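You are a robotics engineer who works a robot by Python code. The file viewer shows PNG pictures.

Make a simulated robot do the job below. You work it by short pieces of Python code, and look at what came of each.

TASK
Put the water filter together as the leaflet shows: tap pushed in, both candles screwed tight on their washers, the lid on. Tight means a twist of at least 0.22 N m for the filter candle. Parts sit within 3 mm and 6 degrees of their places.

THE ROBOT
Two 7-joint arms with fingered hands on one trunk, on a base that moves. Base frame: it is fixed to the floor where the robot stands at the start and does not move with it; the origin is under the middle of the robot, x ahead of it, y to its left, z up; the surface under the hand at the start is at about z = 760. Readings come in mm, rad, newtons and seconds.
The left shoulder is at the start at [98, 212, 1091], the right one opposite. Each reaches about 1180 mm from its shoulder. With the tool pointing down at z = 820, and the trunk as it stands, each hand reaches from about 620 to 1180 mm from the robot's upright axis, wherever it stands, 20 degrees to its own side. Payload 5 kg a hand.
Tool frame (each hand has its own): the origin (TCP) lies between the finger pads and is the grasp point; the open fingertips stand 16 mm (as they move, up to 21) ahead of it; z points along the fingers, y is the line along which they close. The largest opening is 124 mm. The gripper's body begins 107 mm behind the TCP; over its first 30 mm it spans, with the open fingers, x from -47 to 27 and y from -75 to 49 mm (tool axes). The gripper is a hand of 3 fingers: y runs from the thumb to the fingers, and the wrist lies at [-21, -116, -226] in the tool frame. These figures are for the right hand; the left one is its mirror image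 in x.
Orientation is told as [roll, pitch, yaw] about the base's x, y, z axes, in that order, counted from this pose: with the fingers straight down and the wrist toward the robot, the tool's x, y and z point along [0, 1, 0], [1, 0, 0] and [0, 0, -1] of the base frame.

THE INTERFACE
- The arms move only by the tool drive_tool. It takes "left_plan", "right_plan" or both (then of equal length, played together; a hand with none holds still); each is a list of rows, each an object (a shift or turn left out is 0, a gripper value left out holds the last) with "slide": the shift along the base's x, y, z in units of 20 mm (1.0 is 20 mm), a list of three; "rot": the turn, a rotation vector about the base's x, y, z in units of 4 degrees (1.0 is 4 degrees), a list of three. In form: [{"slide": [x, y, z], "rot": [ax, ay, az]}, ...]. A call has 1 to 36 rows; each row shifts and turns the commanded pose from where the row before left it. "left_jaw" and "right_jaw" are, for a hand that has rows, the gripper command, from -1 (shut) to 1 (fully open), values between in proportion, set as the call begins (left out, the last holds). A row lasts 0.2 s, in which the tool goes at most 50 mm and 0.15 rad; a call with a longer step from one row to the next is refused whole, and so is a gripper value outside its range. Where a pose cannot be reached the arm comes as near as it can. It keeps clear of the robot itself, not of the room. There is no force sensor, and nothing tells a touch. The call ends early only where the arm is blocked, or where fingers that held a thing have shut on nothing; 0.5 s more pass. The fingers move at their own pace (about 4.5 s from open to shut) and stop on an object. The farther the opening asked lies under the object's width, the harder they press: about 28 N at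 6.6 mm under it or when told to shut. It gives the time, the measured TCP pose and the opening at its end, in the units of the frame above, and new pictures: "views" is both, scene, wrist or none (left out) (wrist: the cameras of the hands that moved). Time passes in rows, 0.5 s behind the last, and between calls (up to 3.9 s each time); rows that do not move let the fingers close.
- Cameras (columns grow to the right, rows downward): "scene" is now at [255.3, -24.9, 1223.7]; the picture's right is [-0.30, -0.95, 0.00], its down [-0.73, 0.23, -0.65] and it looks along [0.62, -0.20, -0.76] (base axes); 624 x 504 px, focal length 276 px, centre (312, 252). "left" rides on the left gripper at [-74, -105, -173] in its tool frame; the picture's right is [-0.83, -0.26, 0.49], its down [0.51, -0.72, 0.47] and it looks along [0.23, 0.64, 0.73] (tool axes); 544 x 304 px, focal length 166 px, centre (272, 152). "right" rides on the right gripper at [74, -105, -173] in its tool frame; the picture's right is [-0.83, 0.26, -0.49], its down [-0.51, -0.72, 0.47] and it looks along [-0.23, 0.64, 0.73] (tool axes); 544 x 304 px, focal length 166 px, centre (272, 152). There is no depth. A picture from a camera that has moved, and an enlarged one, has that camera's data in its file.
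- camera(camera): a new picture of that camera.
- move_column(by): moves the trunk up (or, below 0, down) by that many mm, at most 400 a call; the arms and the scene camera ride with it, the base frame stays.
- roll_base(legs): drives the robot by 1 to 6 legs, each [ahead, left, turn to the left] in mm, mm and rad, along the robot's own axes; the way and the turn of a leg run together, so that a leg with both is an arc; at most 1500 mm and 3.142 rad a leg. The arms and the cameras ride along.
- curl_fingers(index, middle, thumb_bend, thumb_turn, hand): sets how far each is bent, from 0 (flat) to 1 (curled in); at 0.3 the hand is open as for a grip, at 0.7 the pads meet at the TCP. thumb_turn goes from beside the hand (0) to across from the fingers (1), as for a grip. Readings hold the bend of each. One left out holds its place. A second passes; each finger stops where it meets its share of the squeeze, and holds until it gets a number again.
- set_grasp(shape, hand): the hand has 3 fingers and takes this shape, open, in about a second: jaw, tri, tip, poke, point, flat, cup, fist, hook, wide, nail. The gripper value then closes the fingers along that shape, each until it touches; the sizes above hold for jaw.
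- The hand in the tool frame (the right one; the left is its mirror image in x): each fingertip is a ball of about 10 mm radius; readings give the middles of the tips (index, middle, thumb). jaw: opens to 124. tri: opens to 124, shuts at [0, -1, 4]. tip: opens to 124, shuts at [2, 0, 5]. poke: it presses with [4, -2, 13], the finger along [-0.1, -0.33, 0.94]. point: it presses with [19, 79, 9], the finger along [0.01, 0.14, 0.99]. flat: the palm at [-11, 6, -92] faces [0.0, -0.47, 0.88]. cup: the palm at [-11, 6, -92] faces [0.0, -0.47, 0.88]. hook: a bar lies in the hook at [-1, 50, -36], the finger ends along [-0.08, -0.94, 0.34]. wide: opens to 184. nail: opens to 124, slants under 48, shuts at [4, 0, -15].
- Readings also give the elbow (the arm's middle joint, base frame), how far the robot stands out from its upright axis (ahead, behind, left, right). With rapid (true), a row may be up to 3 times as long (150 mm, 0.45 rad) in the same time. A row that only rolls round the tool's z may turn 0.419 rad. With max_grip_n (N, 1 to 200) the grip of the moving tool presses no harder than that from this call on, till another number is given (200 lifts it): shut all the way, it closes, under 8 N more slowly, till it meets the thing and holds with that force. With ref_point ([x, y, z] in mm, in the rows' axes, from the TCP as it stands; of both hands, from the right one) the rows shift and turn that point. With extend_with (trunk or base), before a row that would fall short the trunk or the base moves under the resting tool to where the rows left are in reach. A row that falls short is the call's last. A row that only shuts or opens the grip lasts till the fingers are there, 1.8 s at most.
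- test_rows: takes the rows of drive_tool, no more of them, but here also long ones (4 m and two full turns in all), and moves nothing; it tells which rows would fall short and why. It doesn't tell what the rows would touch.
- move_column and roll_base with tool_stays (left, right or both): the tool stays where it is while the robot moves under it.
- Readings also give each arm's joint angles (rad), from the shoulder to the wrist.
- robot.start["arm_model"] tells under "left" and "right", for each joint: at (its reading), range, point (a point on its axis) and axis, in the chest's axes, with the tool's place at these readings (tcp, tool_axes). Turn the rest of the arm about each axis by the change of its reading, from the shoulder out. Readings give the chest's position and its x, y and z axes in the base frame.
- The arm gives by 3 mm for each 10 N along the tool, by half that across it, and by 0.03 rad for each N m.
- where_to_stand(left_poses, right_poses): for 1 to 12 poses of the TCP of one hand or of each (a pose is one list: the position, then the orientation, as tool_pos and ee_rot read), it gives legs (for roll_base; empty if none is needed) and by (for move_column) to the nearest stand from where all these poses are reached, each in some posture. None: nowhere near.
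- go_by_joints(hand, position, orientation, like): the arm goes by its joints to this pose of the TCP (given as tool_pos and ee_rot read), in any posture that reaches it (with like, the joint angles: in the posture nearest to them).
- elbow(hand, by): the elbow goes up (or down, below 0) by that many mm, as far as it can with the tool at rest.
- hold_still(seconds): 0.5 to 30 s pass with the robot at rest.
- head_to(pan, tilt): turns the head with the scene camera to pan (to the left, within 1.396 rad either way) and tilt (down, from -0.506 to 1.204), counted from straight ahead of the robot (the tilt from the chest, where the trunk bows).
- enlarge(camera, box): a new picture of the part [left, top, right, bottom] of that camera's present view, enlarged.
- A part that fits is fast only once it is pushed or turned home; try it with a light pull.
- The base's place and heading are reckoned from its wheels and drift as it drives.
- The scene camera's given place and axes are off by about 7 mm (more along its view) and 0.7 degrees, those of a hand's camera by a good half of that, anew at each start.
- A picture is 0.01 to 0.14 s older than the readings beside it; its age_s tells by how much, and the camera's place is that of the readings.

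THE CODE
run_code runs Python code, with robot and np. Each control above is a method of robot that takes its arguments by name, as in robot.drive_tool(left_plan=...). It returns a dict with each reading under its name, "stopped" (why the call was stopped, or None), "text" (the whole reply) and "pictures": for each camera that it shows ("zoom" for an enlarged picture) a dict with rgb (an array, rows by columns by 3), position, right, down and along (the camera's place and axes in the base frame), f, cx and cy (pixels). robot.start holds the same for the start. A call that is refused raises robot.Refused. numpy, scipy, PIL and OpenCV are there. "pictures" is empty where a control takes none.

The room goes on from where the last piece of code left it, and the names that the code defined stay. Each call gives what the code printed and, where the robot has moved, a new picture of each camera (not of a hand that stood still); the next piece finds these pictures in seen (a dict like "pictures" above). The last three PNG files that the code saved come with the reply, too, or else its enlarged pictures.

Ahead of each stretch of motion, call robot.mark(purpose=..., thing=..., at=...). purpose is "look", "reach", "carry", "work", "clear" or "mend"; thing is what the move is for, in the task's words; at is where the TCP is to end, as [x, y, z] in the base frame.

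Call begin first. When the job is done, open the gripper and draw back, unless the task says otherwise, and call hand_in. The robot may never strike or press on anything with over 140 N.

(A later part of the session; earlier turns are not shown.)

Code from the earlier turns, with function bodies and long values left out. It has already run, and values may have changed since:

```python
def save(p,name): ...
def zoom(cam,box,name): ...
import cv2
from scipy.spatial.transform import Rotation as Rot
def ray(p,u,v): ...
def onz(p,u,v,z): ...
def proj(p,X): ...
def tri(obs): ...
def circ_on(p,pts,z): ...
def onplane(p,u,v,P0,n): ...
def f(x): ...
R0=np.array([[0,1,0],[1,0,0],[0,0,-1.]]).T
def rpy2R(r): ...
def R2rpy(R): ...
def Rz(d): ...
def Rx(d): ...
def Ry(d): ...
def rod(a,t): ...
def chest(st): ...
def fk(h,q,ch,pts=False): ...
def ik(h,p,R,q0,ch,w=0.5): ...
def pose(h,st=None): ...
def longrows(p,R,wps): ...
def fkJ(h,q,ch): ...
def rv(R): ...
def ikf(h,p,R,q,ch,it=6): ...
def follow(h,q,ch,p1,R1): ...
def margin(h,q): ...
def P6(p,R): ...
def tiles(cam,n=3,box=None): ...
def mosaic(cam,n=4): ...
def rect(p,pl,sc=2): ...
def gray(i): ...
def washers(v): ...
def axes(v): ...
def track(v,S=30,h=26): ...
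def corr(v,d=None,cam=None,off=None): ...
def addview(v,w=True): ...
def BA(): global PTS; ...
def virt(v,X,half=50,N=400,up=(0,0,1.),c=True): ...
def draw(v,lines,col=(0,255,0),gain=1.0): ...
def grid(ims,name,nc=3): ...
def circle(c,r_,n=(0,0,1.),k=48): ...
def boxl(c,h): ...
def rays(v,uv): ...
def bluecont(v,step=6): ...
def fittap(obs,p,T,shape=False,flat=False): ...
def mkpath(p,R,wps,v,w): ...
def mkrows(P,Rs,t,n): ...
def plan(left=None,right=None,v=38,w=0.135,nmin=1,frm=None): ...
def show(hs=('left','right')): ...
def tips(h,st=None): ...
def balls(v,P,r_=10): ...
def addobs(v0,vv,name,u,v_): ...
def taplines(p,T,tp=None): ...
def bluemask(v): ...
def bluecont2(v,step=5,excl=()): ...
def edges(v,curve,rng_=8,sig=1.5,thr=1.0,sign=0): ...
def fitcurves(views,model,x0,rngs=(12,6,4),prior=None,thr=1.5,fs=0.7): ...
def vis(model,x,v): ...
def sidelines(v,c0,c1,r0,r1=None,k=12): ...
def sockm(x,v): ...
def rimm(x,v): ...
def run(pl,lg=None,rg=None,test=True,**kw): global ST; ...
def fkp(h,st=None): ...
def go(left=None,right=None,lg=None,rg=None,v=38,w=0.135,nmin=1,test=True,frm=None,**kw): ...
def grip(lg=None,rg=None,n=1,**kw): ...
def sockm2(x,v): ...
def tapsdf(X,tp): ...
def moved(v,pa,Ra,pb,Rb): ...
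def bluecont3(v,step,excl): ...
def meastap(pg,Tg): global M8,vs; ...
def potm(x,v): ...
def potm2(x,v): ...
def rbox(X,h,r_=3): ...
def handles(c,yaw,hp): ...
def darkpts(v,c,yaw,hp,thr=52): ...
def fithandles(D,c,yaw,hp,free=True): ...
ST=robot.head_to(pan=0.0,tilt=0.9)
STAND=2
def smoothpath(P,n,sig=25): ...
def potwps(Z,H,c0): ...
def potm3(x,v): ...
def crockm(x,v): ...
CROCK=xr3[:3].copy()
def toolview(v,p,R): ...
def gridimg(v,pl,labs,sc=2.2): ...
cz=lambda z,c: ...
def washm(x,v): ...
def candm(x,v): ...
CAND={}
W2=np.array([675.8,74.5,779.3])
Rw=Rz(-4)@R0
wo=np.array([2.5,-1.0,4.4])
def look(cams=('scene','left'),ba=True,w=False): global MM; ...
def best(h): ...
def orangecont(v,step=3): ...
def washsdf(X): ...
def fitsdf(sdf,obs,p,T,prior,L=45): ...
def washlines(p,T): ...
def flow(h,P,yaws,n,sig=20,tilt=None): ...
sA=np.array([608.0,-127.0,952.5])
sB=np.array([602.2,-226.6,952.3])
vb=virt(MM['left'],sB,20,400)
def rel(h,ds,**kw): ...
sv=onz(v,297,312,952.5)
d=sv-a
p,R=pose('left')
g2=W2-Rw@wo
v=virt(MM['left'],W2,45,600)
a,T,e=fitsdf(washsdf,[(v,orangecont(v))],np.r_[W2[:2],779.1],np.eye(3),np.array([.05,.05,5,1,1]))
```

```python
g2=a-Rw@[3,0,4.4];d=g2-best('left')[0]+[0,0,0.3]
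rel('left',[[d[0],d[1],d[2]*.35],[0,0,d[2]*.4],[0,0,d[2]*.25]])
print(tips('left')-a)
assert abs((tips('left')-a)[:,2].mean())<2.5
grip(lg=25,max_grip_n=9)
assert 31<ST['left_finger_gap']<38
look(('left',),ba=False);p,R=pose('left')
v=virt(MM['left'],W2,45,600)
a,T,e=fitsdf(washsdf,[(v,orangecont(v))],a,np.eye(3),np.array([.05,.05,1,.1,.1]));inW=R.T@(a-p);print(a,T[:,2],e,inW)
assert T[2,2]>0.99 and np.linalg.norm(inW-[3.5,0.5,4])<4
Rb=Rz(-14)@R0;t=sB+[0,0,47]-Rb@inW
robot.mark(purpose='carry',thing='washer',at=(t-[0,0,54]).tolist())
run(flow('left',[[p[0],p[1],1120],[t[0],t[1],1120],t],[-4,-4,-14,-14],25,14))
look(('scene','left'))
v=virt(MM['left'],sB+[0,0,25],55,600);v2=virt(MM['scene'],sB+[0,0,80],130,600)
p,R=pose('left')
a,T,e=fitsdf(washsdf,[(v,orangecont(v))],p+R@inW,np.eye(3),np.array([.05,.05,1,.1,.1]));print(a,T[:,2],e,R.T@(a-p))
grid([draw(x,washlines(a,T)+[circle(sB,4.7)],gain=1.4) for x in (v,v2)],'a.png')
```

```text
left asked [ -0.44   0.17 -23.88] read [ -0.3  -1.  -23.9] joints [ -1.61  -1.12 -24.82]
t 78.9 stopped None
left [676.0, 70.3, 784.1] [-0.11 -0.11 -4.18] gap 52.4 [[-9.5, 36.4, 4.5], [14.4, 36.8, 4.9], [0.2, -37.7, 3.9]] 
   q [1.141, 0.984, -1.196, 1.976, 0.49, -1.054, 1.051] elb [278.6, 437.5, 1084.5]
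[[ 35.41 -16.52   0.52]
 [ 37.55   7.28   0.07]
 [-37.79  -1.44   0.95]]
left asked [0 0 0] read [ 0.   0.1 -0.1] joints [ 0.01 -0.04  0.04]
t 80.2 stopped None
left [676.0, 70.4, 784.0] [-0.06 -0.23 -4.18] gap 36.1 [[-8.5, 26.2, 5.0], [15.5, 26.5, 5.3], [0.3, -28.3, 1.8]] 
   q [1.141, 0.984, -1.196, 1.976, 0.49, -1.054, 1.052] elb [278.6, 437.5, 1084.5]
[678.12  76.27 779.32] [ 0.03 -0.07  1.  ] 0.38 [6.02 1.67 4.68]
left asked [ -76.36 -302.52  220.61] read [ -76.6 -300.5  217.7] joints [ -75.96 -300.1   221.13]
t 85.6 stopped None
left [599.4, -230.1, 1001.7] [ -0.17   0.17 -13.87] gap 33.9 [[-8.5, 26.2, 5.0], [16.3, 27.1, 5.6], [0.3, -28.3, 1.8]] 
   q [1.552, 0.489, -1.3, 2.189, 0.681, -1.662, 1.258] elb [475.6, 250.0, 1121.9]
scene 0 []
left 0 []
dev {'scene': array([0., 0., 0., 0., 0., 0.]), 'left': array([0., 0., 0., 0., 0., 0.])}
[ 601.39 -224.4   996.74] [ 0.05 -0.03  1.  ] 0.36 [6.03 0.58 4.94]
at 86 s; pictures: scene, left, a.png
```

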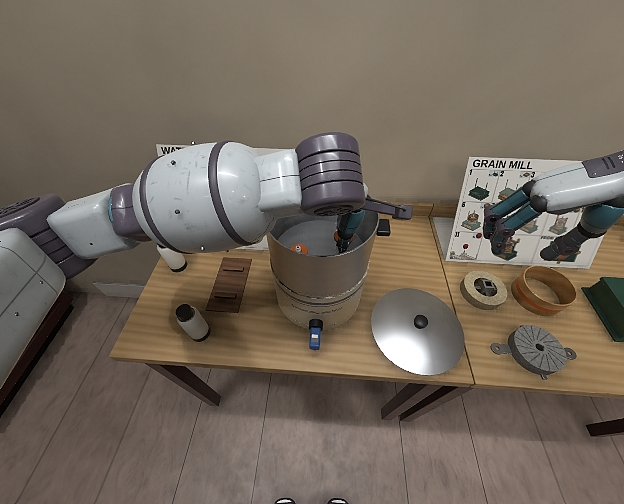

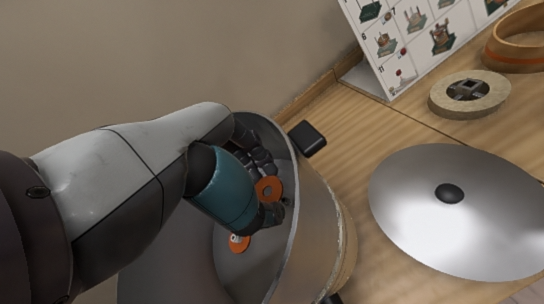

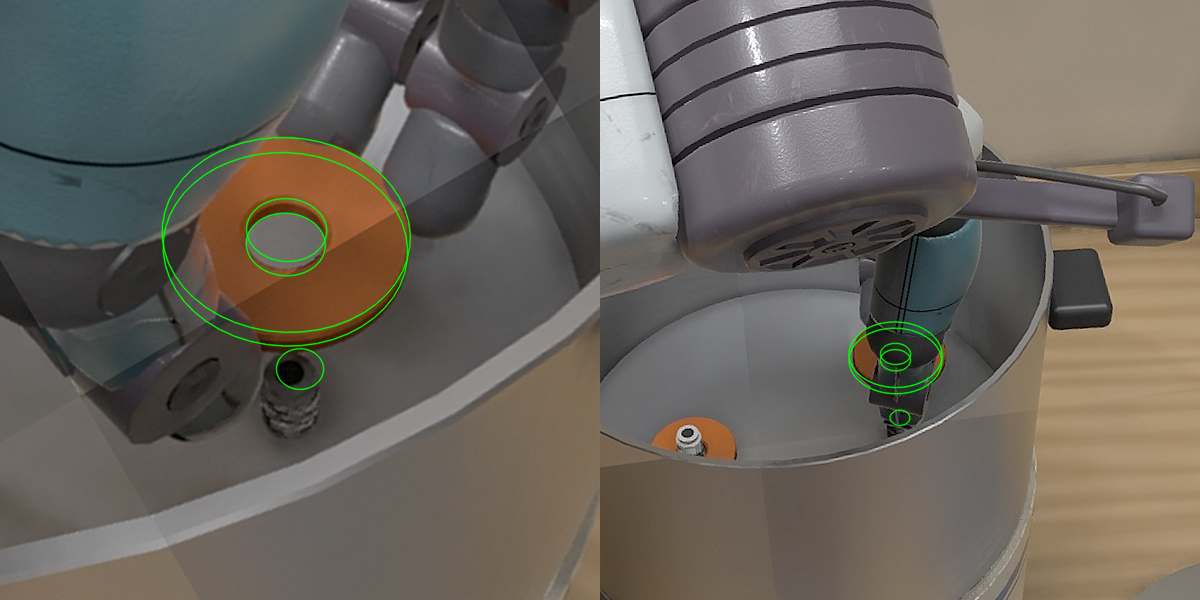

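```python
MC=MM
sv=onz(v,290,373,952.3);aw=onz(v,286,240,a[2]);print(sv,aw)
d=sv+[0,0,5.5]-aw
rel('left',[[d[0],d[1],d[2]*.2]]+[[0,0,d[2]*k] for k in (.3,.3,.2)])
look(('left',),ba=False)
v=virt(MM['left'],sB+[0,0,5],40,600);p,R=pose('left')
a,T,e=fitsdf(washsdf,[(v,orangecont(v))],p+R@[6,0.3,4.9],np.eye(3),np.array([.3,.3,1,.1,.1]));print(a,T[:,2],e,R.T@(a-p))
grid([draw(v,washlines(a,T)+[circle([a[0],a[1],952.3],2.6)],gain=1.6),draw(v,[],gain=1.8)],'a.png')
```

```text
[ 600.53 -225.15  952.3 ] [ 600.75 -224.63  996.74]
left asked [ -0.22  -0.52 -38.94] read [ -0.3  -0.1 -38.2] joints [ -0.52  -0.86 -39.52]
t 86.8 stopped None
left [599.1, -230.2, 963.5] [ -0.17   0.17 -13.87] gap 33.9 [[-8.5, 26.2, 5.0], [16.3, 27.1, 5.6], [0.3, -28.3, 1.8]] 
   q [1.497, 0.496, -1.335, 2.173, 0.609, -1.618, 1.257] elb [465.1, 250.7, 1103.5]
[ 600.81 -224.66  958.6 ] [-0.05  0.04  1.  ] 1.92 [5.81 0.35 4.88]
at 87 s; pictures: scene, left, a.png
```

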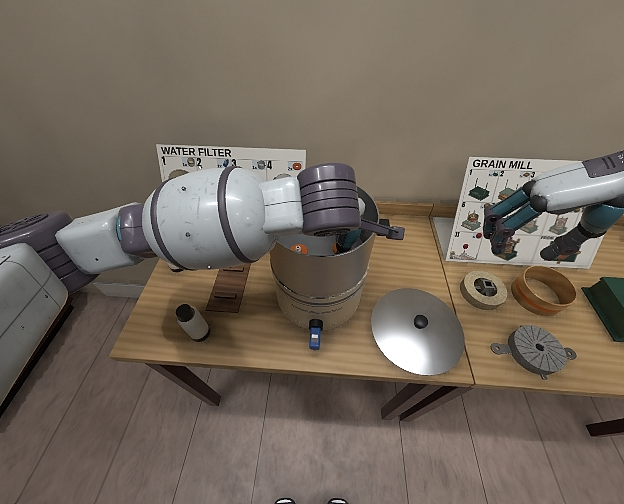

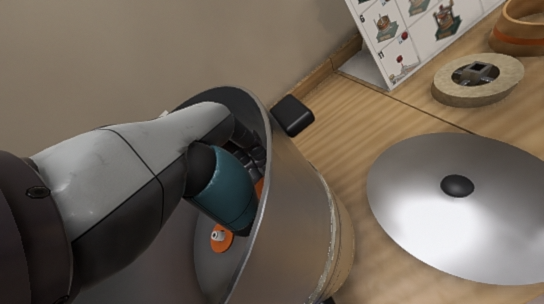

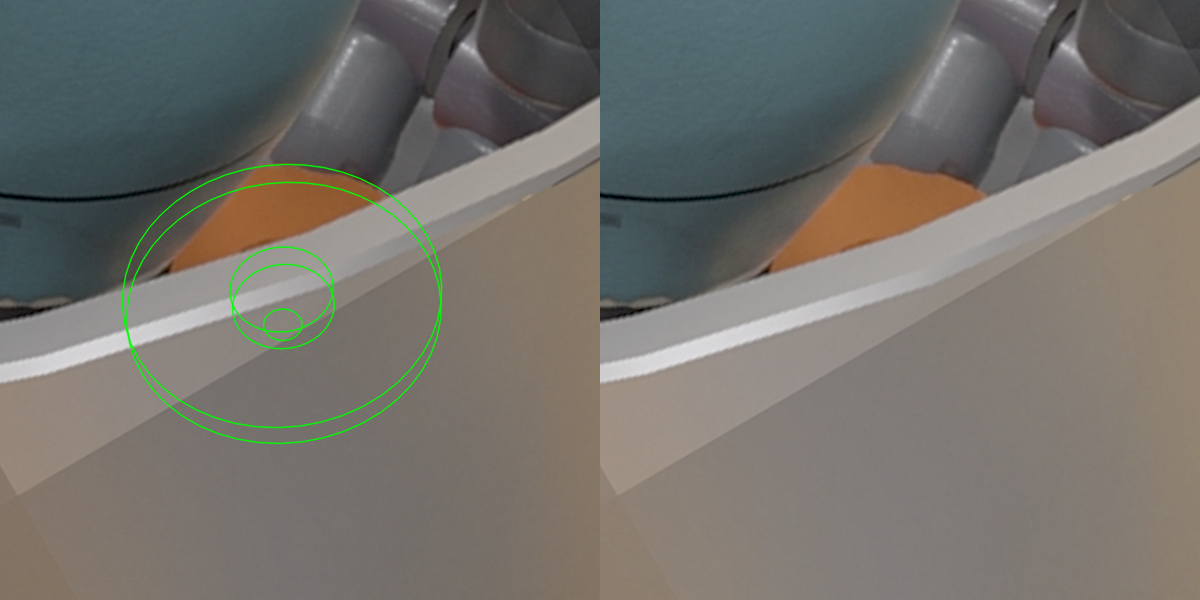

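```python
def studfind(v0,s,z=952.4):
    v=virt(v0,s,8,160);g=cv2.GaussianBlur(v['rgb'].mean(2).astype(np.float32),(0,0),1.5)
    yy_,xx_=np.mgrid[:91,:91]-45;k=abs(v['along'][2]);r_=np.hypot(xx_,yy_/k)/10
    T=np.where(r_<2.7,-1.,np.where(r_<4.6,1.,0));T[T>0]/=(T>0).sum();T[T<0]/=(T<0).sum()
    c=cv2.filter2D(g,-1,T.astype(np.float32));j,i=np.unravel_index(c[30:-30,30:-30].argmax(),(100,100))
    return onz(v,i+30.5,j+30.5,z),round(float(c[j+30,i+30]))
a0=studfind(MC['left'],sA);a1=studfind(MM['left'],sA);b0=studfind(MC['left'],sB);print(a0,a1,b0,studfind(MM.get('scene',MC['scene']),sA))
svn=b0[0]+a1[0]-a0[0];pc,Rc=pose('left',MC['left']['st']);awn=p+R@Rc.T@(aw-pc);d=svn-awn;print(d)
assert np.linalg.norm(d[:2])<2.5
v_before=virt(MM['left'],awn,40,600)
rel('left',[[d[0]*.7,d[1]*.7,-2],[0,0,-3.5],[0,0,-3.5],[0,0,-2]])
look(('left',),ba=False);p,R=pose('left')
v=virt(MM['left'],p+R@Rc.T@(aw-pc),40,600)
grid([draw(v_before,[],gain=1.6),draw(v,[],gain=1.6)],'a.png')
```

```text
(array([ 607.88, -125.49,  952.4 ]), 98) (array([ 609.19, -124.68,  952.4 ]), 105) (array([ 600.48, -225.22,  952.4 ]), 18) (array([ 609.13, -126.25,  952.4 ]), 126)
[ 1.33  0.31 -6.14]
left asked [  0.93   0.22 -11.  ] read [ 0.8 -0.8 -8.6] joints [ 1.48 -1.14 -8.94]
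t 88.0 stopped None
left [599.9, -231.0, 954.9] [ -0.17   0.17 -13.87] gap 33.4 [[-8.3, 26.3, 5.0], [16.3, 27.7, 4.9], [1.0, -26.8, 3.4]] 
   q [1.496, 0.497, -1.351, 2.164, 0.599, -1.602, 1.262] elb [465.5, 251.7, 1099.9]
at 88 s; pictures: scene, left, a.png
```

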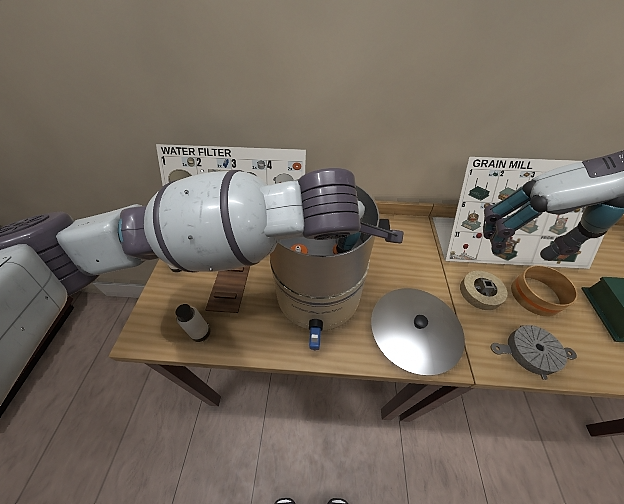

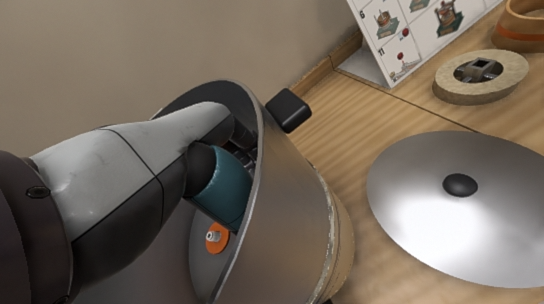

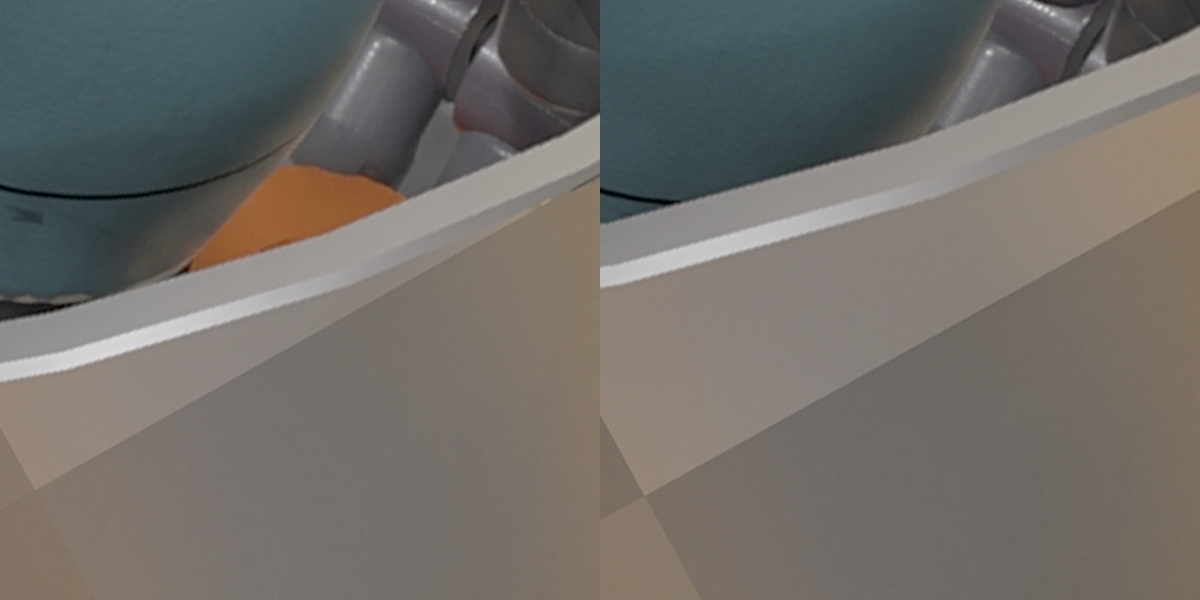

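```python
Ml=MM['left'];look(('scene','right'),ba=False)
aw2=p+R@Rc.T@(aw-pc);print(aw2,studfind(Ml,sA))
z=robot.enlarge(camera='scene',box=[290,205,394,289])['pictures']['zoom'];z.update(cam='scene',stand=STAND)
v=virt(z,sB,45,600);v3=virt(MM['right'],sB+[0,0,100],100,600)
grid([draw(v,washlines(aw2,np.eye(3))+[circle(sB,4.7)],gain=1.8),draw(v,[],gain=1.8),draw(v3,[],gain=1.8)],'a.png')
```

```text
[ 601.25 -225.53  949.94] (array([ 607.83, -126.81,  952.4 ]), 93)
at 88 s; pictures: a.png
```

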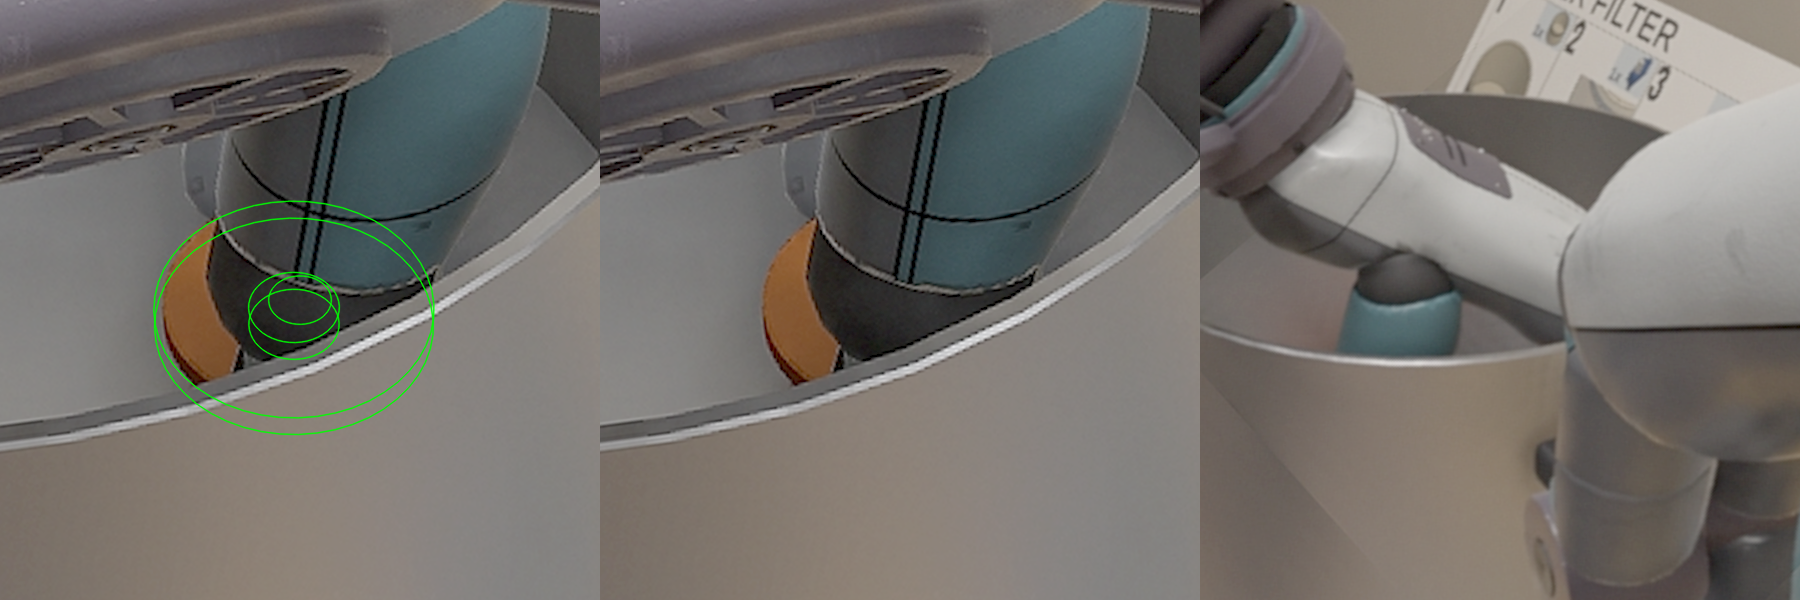

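```python
rel('left',[[0,0.3,-2.5]])
robot.mark(purpose='clear',thing='washer',at=[600,-226,1120])
grip(lg=46)
z=robot.enlarge(camera='scene',box=[290,205,394,289])['pictures']['zoom'];z.update(cam='scene',stand=STAND)
v=virt(z,sB,45,600)
grid([draw(v,washlines(sB-[0,0,16.5],np.eye(3))+[circle(sB,4.7)],gain=1.8),draw(v,[],gain=1.8)],'a.png')
ch=chest(ST);q=np.array(ST['left_joint angles'])
for nm,s in (('B',sB),('A',sA)):
    for y0 in (60,90,120):
        p,R=pose('left');c=CAND['c1' if nm=='B' else 'c2'][:3];yp=-20 if nm=='B' else 10
        wps=[(p+[0,0,170],R),([c[0],c[1],1100],Rz(yp)@R0),([c[0],c[1],879],Rz(yp)@R0),([c[0]+20,c[1],1215],Rz(yp)@R0),([s[0],s[1],1215],Rz(y0)@R0),([s[0],s[1],1065],Rz(y0)@R0)]+[([s[0],s[1],1060],Rz(y)@R0) for y in range(y0-30,-220,-30)]
        print(nm,y0,robot.test_rows(left_plan=longrows(p,R,wps))['text'].split('\n')[0],len(wps))
```

```text
left asked [ 0.   0.3 -2.5] read [ 0.9 -0.2 -2.6] joints [ 0.84  1.19 -2.87]
t 88.4 stopped None
left [600.8, -231.2, 952.3] [ -0.17   0.17 -13.87] gap 33.4 [[-8.3, 26.3, 5.0], [16.3, 27.7, 4.9], [1.0, -26.8, 3.4]] 
   q [1.492, 0.499, -1.353, 2.162, 0.593, -1.599, 1.262] elb [462.9, 250.7, 1097.9]
left asked [0 0 0] read [ 0.  -0.1  0. ] joints [ 0.  -0.1  0. ]
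t 89.8 stopped None
left [600.8, -231.3, 952.3] [ -0.17   0.17 -13.87] gap 45.4 [[-7.7, 32.9, 5.4], [15.7, 32.1, 6.2], [-0.6, -33.8, 3.5]] 
   q [1.492, 0.499, -1.353, 2.162, 0.593, -1.599, 1.262] elb [462.4, 254.1, 1099.1]
B 60 left hand would fall short: row 2, 3, 4 (row 2: joint 4 at its end (1 is at the shoulder); short by 130.0 mm and 0.052 rad; another posture of the arm reaches the last pose; with extend_with the robot looks for a place from which the rows are in reach) 15
B 90 left hand would fall short: row 2, 3, 4 (row 2: joint 4 at its end (1 is at the shoulder); short by 130.0 mm and 0.052 rad; another posture of the arm reaches the last pose; with extend_with the robot looks for a place from which the rows are in reach) 16
B 120 left hand would fall short: row 2, 3, 4 (row 2: joint 4 at its end (1 is at the shoulder); short by 130.0 mm and 0.052 rad; another posture of the arm reaches the last pose; with extend_with the robot looks for a place from which the rows are in reach) 17
A 60 every row is in reach 15
A 90 every row is in reach 16
A 120 left hand would fall short: row 6 (row 6: joint 3, 7 at its end (1 is at the shoulder); short by 14.0 mm and 0.017 rad; another posture of the arm reaches the last pose; with extend_with the robot looks for a place from which the rows are in reach) 17
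at 90 s; pictures: scene, left, a.png
```

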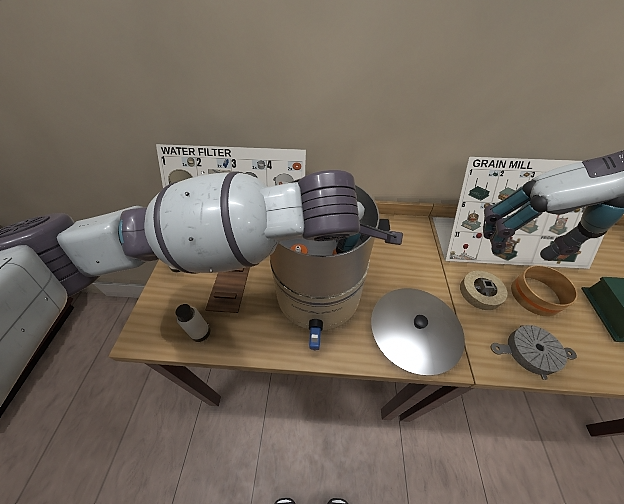

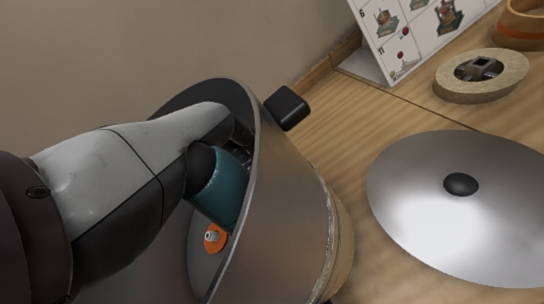

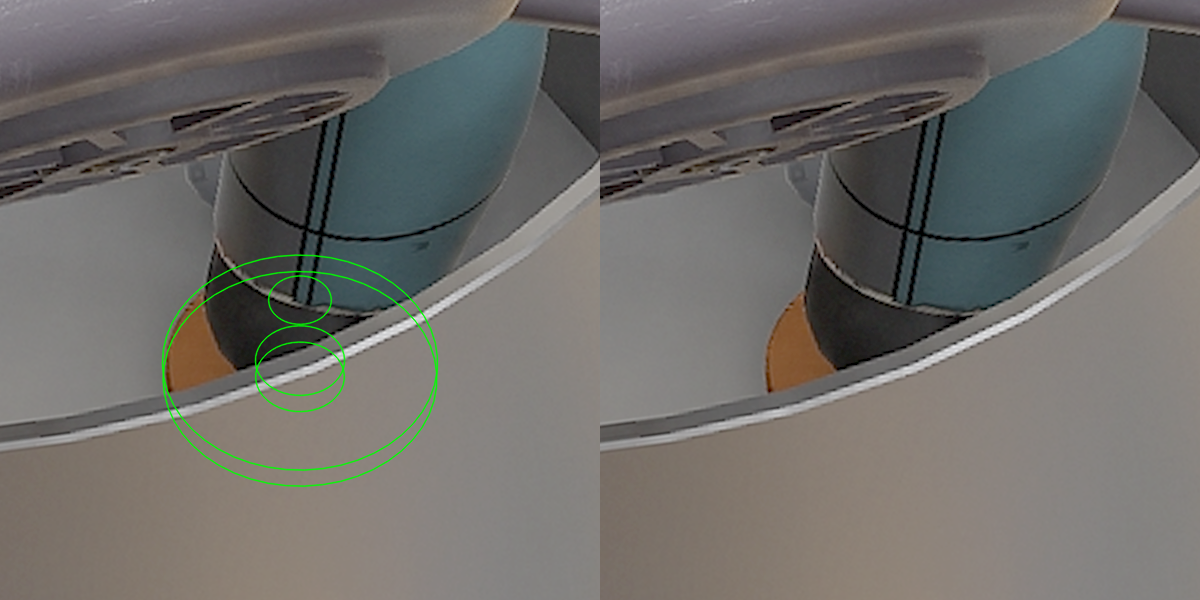

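```python
p,R=pose('left');c=CAND['c2'][:3];s=sB
for y0 in (80,100):
    wps=[(p+[0,0,170],R),([c[0],c[1],1100],Rz(15)@R0),([c[0],c[1],879],Rz(15)@R0),([c[0],c[1]-100,1225],Rz(30)@R0),([s[0],s[1],1225],Rz(y0)@R0),([s[0],s[1],1065],Rz(y0)@R0)]+[([s[0],s[1],1060],Rz(y)@R0) for y in range(y0-20,-250,-20)]
    print(y0,robot.test_rows(left_plan=longrows(p,R,wps))['text'].split('\n')[0],len(wps))
Rc_=Rz(15)@R0;gc=np.r_[c[:2],875]-Rc_@[3,0,4.5]
robot.mark(purpose='reach',thing='filter candle',at=gc.tolist())
run(flow('left',[[p[0],p[1]+6,1115],[640,-10,1115],[gc[0],gc[1],1010],gc+[0,0,40]],[-14,-14,0,15,15],20,18),lg=48)
look(('scene','left'))
vs=[virt(MM['left'],[c[0],c[1],840],75,600),virt(MM['scene'],(sA+sB)/2,90,600)]
xw,e,n=fitcurves(vs[:1],candm,CAND['c2'],rngs=(8,4,3),prior=[0,0,100,100,100,100,100]);print(xw,e)
print(studfind(MM['scene'],sA),studfind(MM['scene'],sB))
grid([draw(vs[0],vis(candm,xw,vs[0]),gain=1.5),draw(vs[1],washlines(sA-[0,0,16.5],np.eye(3))+washlines(sB-[0,0,16.5],np.eye(3)),gain=1.3)],'a.png')
```

```text
80 every row is in reach 22
100 every row is in reach 23
left asked [ 93.71 473.84 -32.92] read [ 94.5 474.2 -33.2] joints [ 93.8  473.28 -33.6 ]
t 94.2 stopped None
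left [695.3, 242.9, 919.1] [ 0.06 -0.17 14.78] gap 46.9 [[-7.7, 32.9, 5.4], [16.4, 33.8, 5.2], [0.3, -35.0, 4.3]] 
   q [1.258, 1.239, -1.073, 2.004, 0.73, -1.168, 1.114] elb [221.8, 493.4, 1184.2]
scene 51 []
left 43 []
dev {'scene': array([ 0. , -0. ,  0. ,  0. ,  0. ,  0.1]), 'left': array([ 0.5, -0.3,  1.1, -0.3, -0.1, -0.5])}
[693.61 246.1  883.    15.98  24.06 760.46  24.68] 0.25
(array([ 609.26, -126.34,  952.4 ]), 146) (array([ 601.71, -226.27,  952.4 ]), 145)
at 94 s; pictures: scene, left, a.png
```

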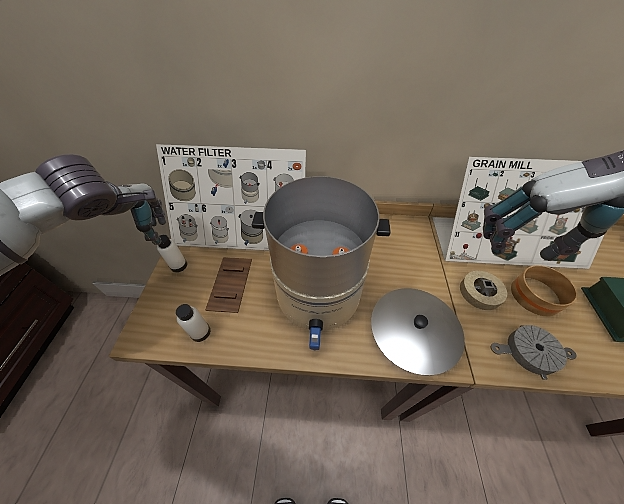

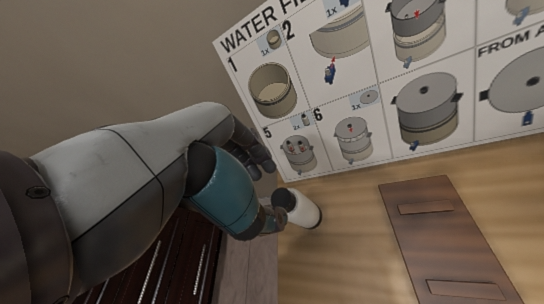

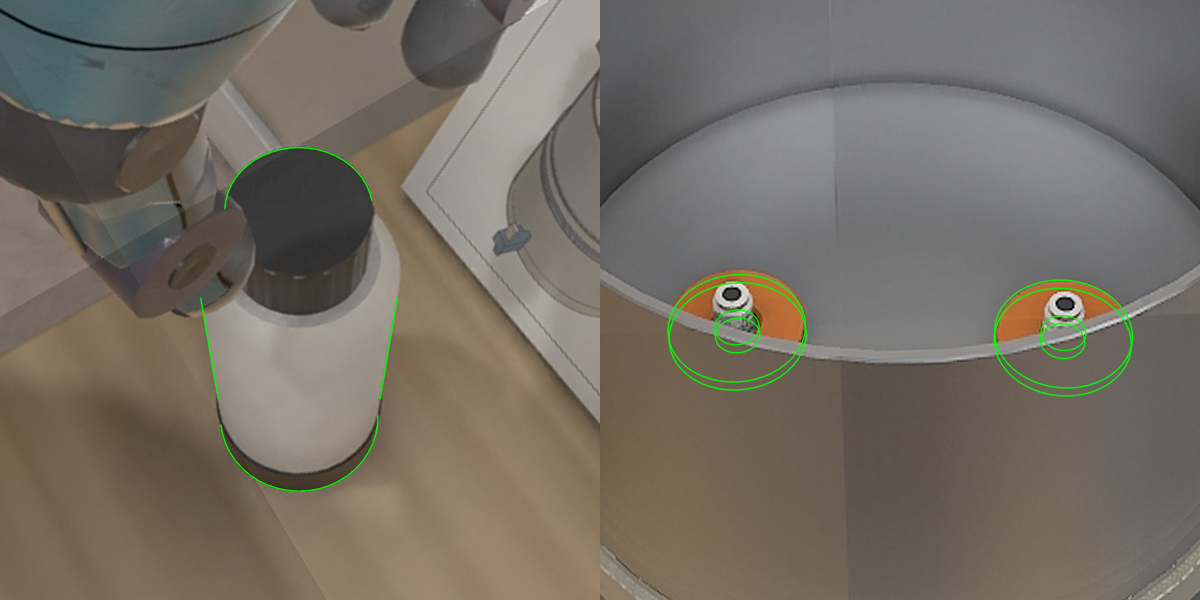

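```python
MS=MM
gc=np.r_[xw[:2],875]-Rc_@[4.3,0,4.5];d=gc-best('left')[0]
rel('left',[[d[0],d[1],d[2]*.25],[0,0,d[2]*.3],[0,0,d[2]*.28],[0,0,d[2]*.17]])
print(tips('left')-xw[:3])
grip(lg=0,max_grip_n=18)
look(('scene','left'),ba=False)
def candm2(x,v):
    c=x[:3];n=Rot.from_rotvec(np.radians([x[3],x[4],0])).as_matrix()[:,2];e=v['position']-c;e=e-n*(e@n)
    o=circle(c,16,n);near=((o-c)@e)>0;out=[(o,~near),(circle(c-n*122.6,24.75,n),near),(circle(c-n*110.6,24.1,n),near)]+sidelines(v,c-n*35,c-n*105,24.05,k=24)
    return [(a,m&unocc(v,a)) for a,m in out]
def unocc(v,X):
    o=v['position'];zt=1068.5;t=(zt-X[:,2])/(o[2]-X[:,2]);P=X+(o-X)*t[:,None]
    inside=np.linalg.norm(X[:,:2]-CROCK[:2],axis=1)<110
    return ~inside|(X[:,2]>zt)|(np.linalg.norm(P[:,:2]-CROCK[:2],axis=1)<107)
vs=[virt(v,[c[0],c[1],835],80,600) for v in MM.values()]
xk,e,n=fitcurves(vs,candm2,[*xw[:3],0,0],rngs=(10,5,3),prior=[0,0,10,0,0]);p,R=pose('left');print(xk,e,R.T@(xk[:3]-p))
grid([draw(v,vis(candm2,xk,v),gain=1.5) for v in vs],'a.png')
```

```text
left asked [ -0.23  -0.92 -39.52] read [ -2.   -1.7 -39.6] joints [ -1.44  -2.76 -38.62]
t 95.5 stopped None
left [693.3, 241.2, 879.5] [ 0.06 -0.17 14.78] gap 46.9 [[-7.7, 32.9, 5.4], [16.4, 33.8, 5.2], [0.3, -35.0, 4.3]] 
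   q [1.234, 1.223, -1.119, 1.979, 0.67, -1.117, 1.152] elb [223.7, 493.8, 1169.8]
[[ 33.48  -3.95  -8.81]
 [ 28.2   19.59  -8.58]
 [-34.22 -13.54  -7.91]]
left asked [0 0 0] read [-0.1 -0.1 -0.4] joints [ 0.    0.09 -0.04]
t 97.3 stopped None
left [693.2, 241.1, 879.1] [ 0.06 -0.17 14.78] gap 24.6 [[-9.4, 18.3, 4.9], [16.1, 22.4, 3.8], [-0.1, -21.8, 3.2]] 
   q [1.234, 1.223, -1.119, 1.979, 0.67, -1.117, 1.152] elb [223.7, 493.8, 1169.8]
[693.74 246.78 883.03  -0.02   0.04] 0.99 [ 5.35  1.99 -3.92]
at 97 s; pictures: scene, left, a.png
```

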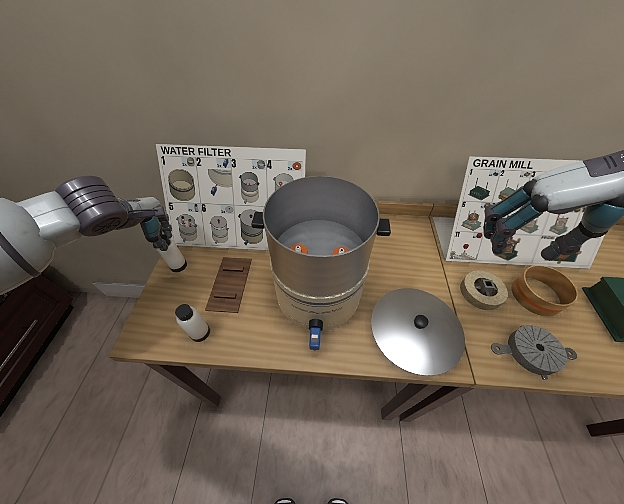

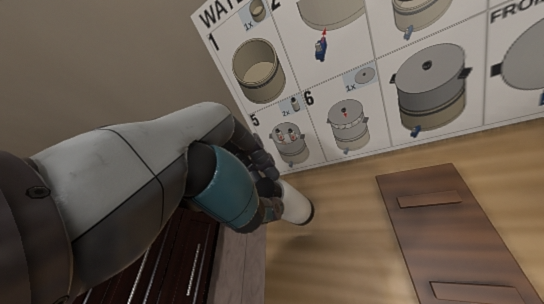

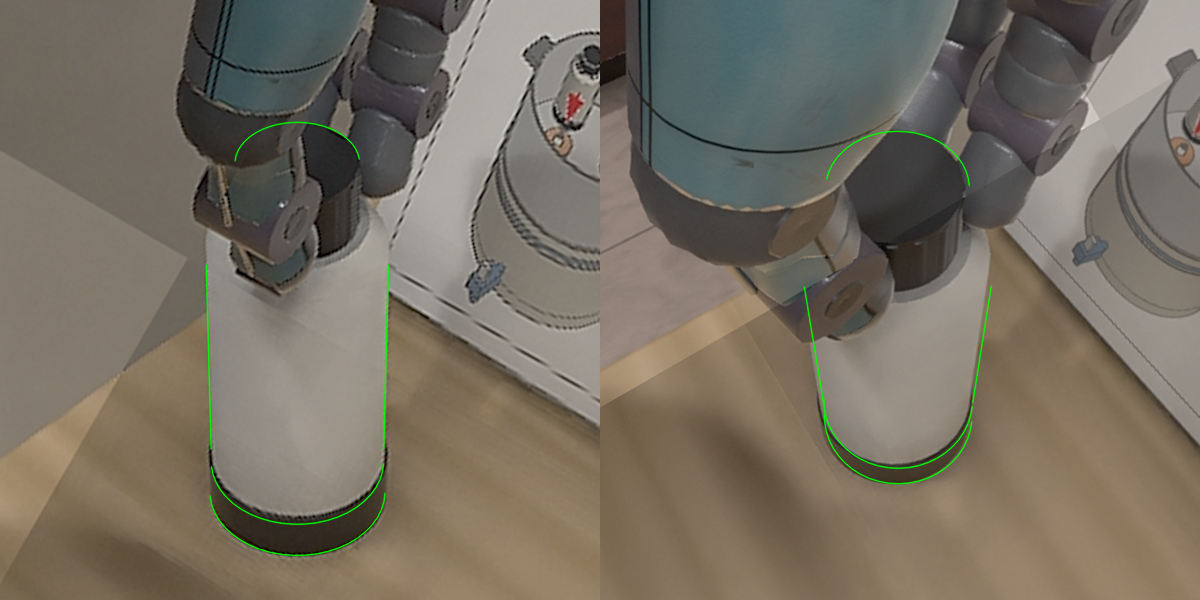

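```python
def candm2(x,v):
    c=x[:3];n=Rot.from_rotvec(np.radians([x[3],x[4],0])).as_matrix()[:,2];e=v['position']-c;e=e-n*(e@n)
    o=circle(c,16,n);near=((o-c)@e)>24.5*16;out=[(o,~near),(circle(c-n*122.6,24.75,n),near),(circle(c-n*108.4,24.1,n),near)]+sidelines(v,c-n*35,c-n*103,24.05,k=24)
    return [(a,m&unocc(v,a)) for a,m in out]
def cn(x): return Rot.from_rotvec(np.radians([x[3],x[4],0])).as_matrix()[:,2]
sA=np.array([608.9,-126.2,952.4]);sB=np.array([601.6,-226.0,952.4])
inC=np.array([5.0,1.5,-3.9]);Rs=Rz(100)@R0;t=sB+[0,0,90+122.6]-Rs@inC
robot.mark(purpose='carry',thing='filter candle',at=(t-[0,0,98]).tolist())
run(flow('left',[[p[0],p[1],960],[660,60,1222],[t[0],t[1],1222],t],[15,15,50,100,100],25,16))
look(('scene','left','right'))
def meascand(x0,cams=('scene','left','right'),half=125,dz=-100,prior=None):
    global vs
    vs=[virt(MM[c],np.array(x0[:3])+[0,0,dz],half,600) for c in cams]
    xk,e,n=fitcurves(vs,candm2,x0,rngs=(8,4,2.5),prior=prior);p,R=pose('left');b=xk[:3]-122.6*cn(xk)
    print('candle',xk,e,'in hand',R.T@(xk[:3]-p),'bottom',b)
    grid([draw(v,vis(candm2,xk,v)+[circle(s,4.7) for s in (sA,sB)],gain=1.4) for v in vs],'a.png');return xk
p,R=pose('left');xk=meascand([*(p+R@inC),0,0])
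for c_ in ('scene','left'): print(c_,studfind(MM[c_],sA),studfind(MM[c_],sB))
```

```text
left asked [ -86.4  -467.24  281.41] read [ -85.8 -467.1  281.7] joints [ -84.74 -467.14  280.64]
t 102.9 stopped None
left [607.4, -226.0, 1160.8] [  0.     0.23 100.61] gap 22.4 [[-8.8, 18.5, 4.5], [15.6, 21.1, 4.3], [-0.1, -21.8, 3.2]] 
   q [2.644, 0.005, -2.152, 1.662, 2.22, -1.707, 3.016] elb [453.5, 26.0, 1576.2]
scene 51 []
left 58 []
right 5 []
dev {'scene': array([ 0.1, -0. ,  0. ,  0. , -0.1,  0.1]), 'left': array([-0. ,  0.8, -0.9,  0.3,  0.1, -0.2]), 'right': array([ 0. ,  0.1,  0. , -0.3,  0. ,  0.1])}
candle [ 602.26 -225.59 1165.3    -0.4    -0.24] 0.49 in hand [ 4.98  1.34 -4.51] bottom [ 602.77 -226.44 1042.71]
scene (array([ 609.08, -126.03,  952.4 ]), 87) (array([ 601.58, -225.74,  952.4 ]), 59)
left (array([ 609.1 , -126.04,  952.4 ]), 75) (array([ 601.64, -225.71,  952.4 ]), 49)
at 103 s; pictures: scene, left, a.png
```

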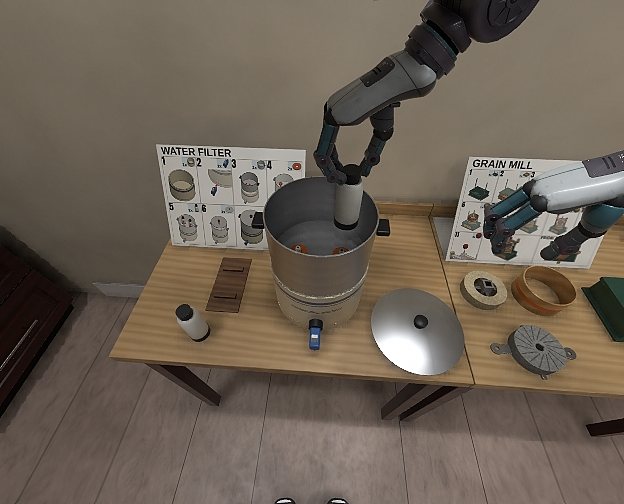

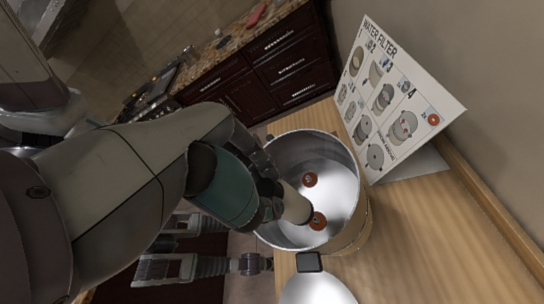

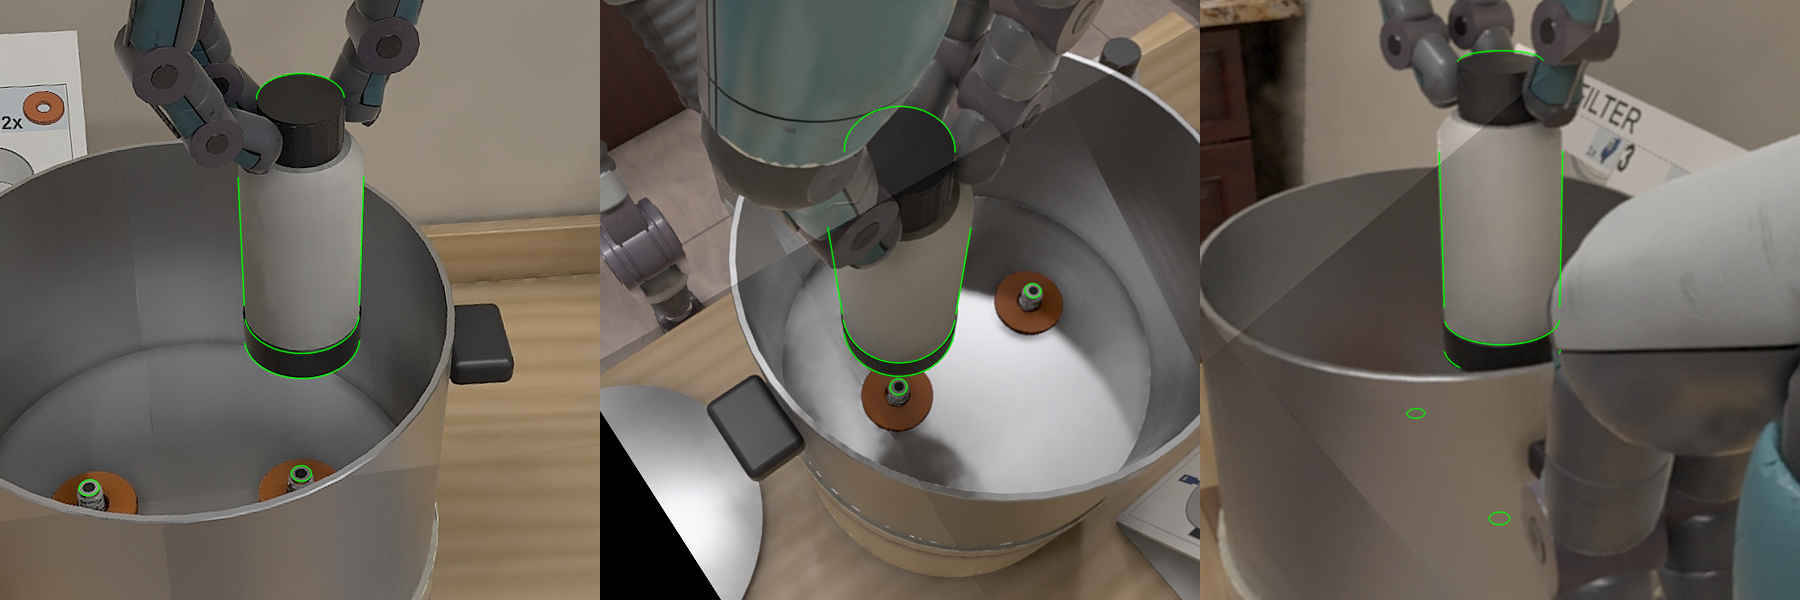

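```python
sA=np.array([609.1,-126.0,952.4]);sB=np.array([601.6,-225.7,952.4])
def about(h,ref,steps):
    p,R=pose(h);wps=[]
    for d,ang in steps:
        Wm=Rz(ang) if np.isscalar(ang) else Rot.from_rotvec(np.radians(ang)).as_matrix()
        wps.append((ref+np.array(d,float)+Wm@(p-ref),Wm@R))
    return {h+'_plan':longrows(p,R,wps)}
b=xk[:3]-122.6*cn(xk);d=sB+[0,0,3]-b
fr=[.1,.3,.52,.74,.91,1]
run(about('left',b,[(d*[min(1,2*f),min(1,2*f),f],-6*f) for f in fr]))
look(('scene','left','right'))
p,R=pose('left');inC=np.array([5,1.35,-4.4]);xk=meascand([*(p+R@inC),-.3,-.2])
for c_ in ('scene','left'): print(c_,studfind(MM[c_],sA))
```

```text
left asked [ -1.15   0.25 -87.31] read [ -0.7   0.1 -87.5] joints [ -1.02   0.17 -87.13]
t 104.4 stopped None
left [606.7, -225.9, 1073.3] [ 0.23 -0.11 94.48] gap 22.4 [[-8.8, 18.5, 4.5], [15.6, 21.1, 4.3], [-0.1, -21.8, 3.2]] 
   q [2.552, -0.03, -2.206, 1.714, 2.105, -1.592, 3.009] elb [478.1, 9.5, 1539.6]
scene 51 []
left 56 []
right 0 []
dev {'scene': array([-0. ,  0. ,  0. ,  0. , -0.1,  0. ]), 'left': array([ 0.3, -0.1, -0.2,  0.6, -0.1,  0.4]), 'right': array([0., 0., 0., 0., 0., 0.])}
candle [ 601.17 -225.08 1077.35   -0.35    0.25] 0.41 in hand [ 5.46  1.26 -4.03] bottom [ 600.63 -225.83  954.76]
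scene (array([ 609.04, -126.06,  952.4 ]), 78)
left (array([ 609.12, -126.19,  952.4 ]), 67)
at 104 s; pictures: scene, left, a.png
```

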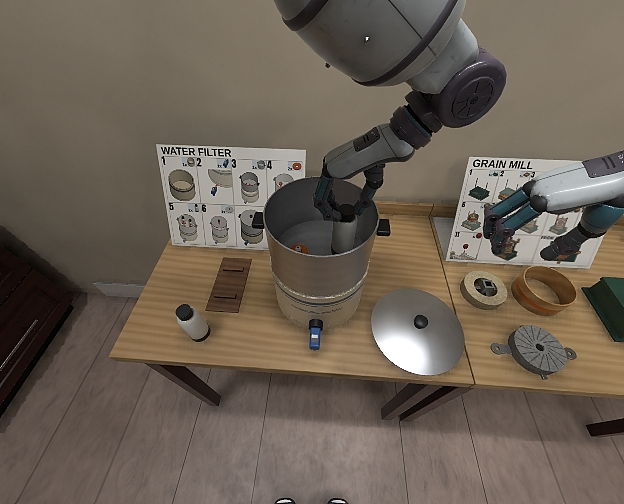

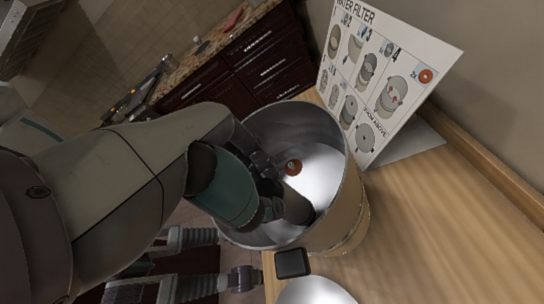

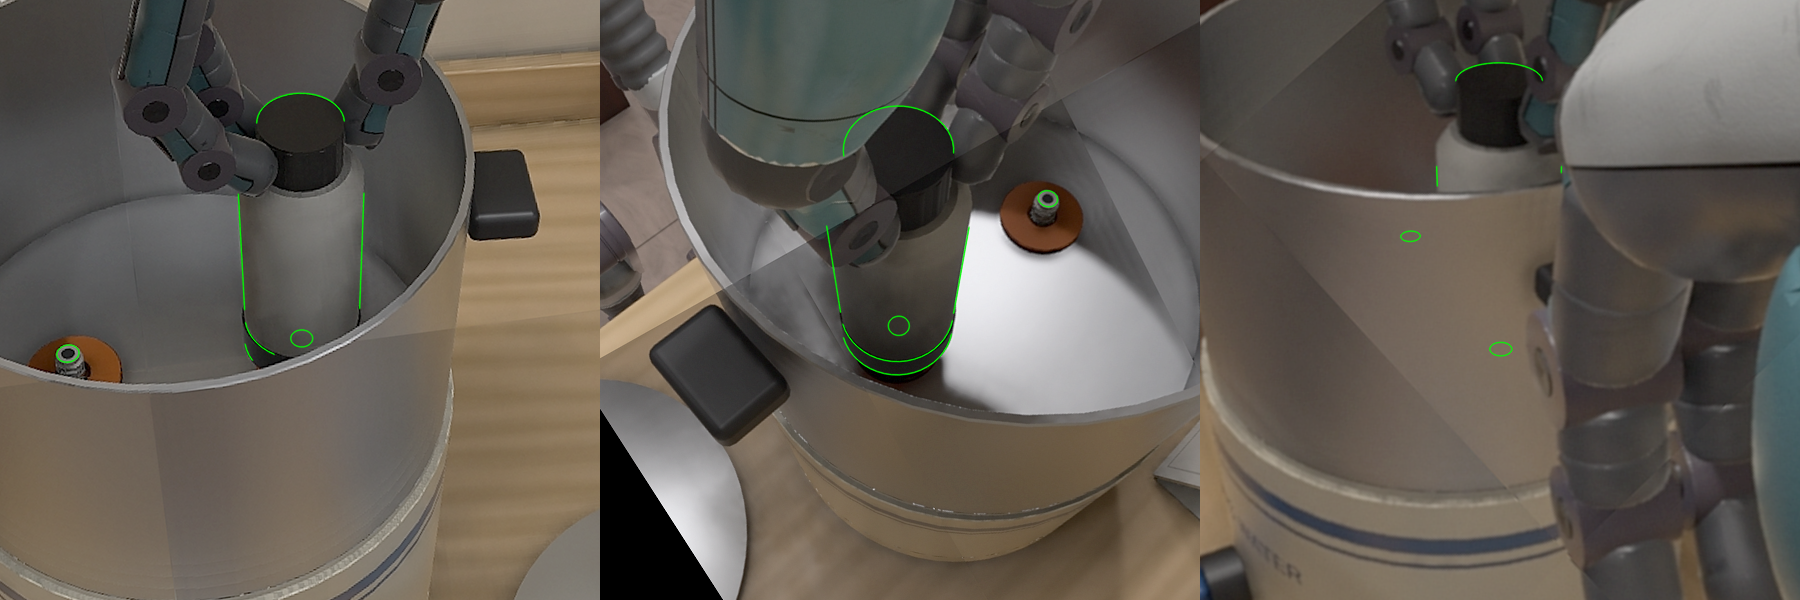

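```python
rel('left',[[0.7,0,-3],[0,0,-3],[0,0,-3]])
look(('scene','left','right'))
p,R=pose('left');xk=meascand([*(p+R@inC),-.3,0])
for c_ in ('scene','left'): print(c_,studfind(MM[c_],sA))
```

```text
left asked [ 0.7  0.  -9. ] read [-0.3  1.4 -9.1] joints [-0.75  1.58 -9.49]
t 105.2 stopped None
left [606.4, -224.5, 1064.2] [ 0.23 -0.11 94.48] gap 22.4 [[-8.8, 18.5, 4.5], [15.6, 21.1, 4.3], [-0.1, -21.8, 3.2]] 
   q [2.55, -0.037, -2.22, 1.716, 2.105, -1.574, 3.011] elb [478.9, 7.6, 1538.5]
scene 51 []
left 56 []
right 0 []
dev {'scene': array([-0.1,  0. ,  0. , -0. , -0.1,  0. ]), 'left': array([ 0.9,  0.8, -1. ,  0.2,  0.2,  0.7]), 'right': array([0., 0., 0., 0., 0., 0.])}
candle [ 601.43 -223.77 1068.49   -0.84    0.07] 0.44 in hand [ 4.91  1.12 -4.27] bottom [ 601.28 -225.57  945.9 ]
scene (array([ 609.03, -125.96,  952.4 ]), 78)
left (array([ 609.08, -126.08,  952.4 ]), 73)
at 105 s; pictures: scene, left, a.png
```

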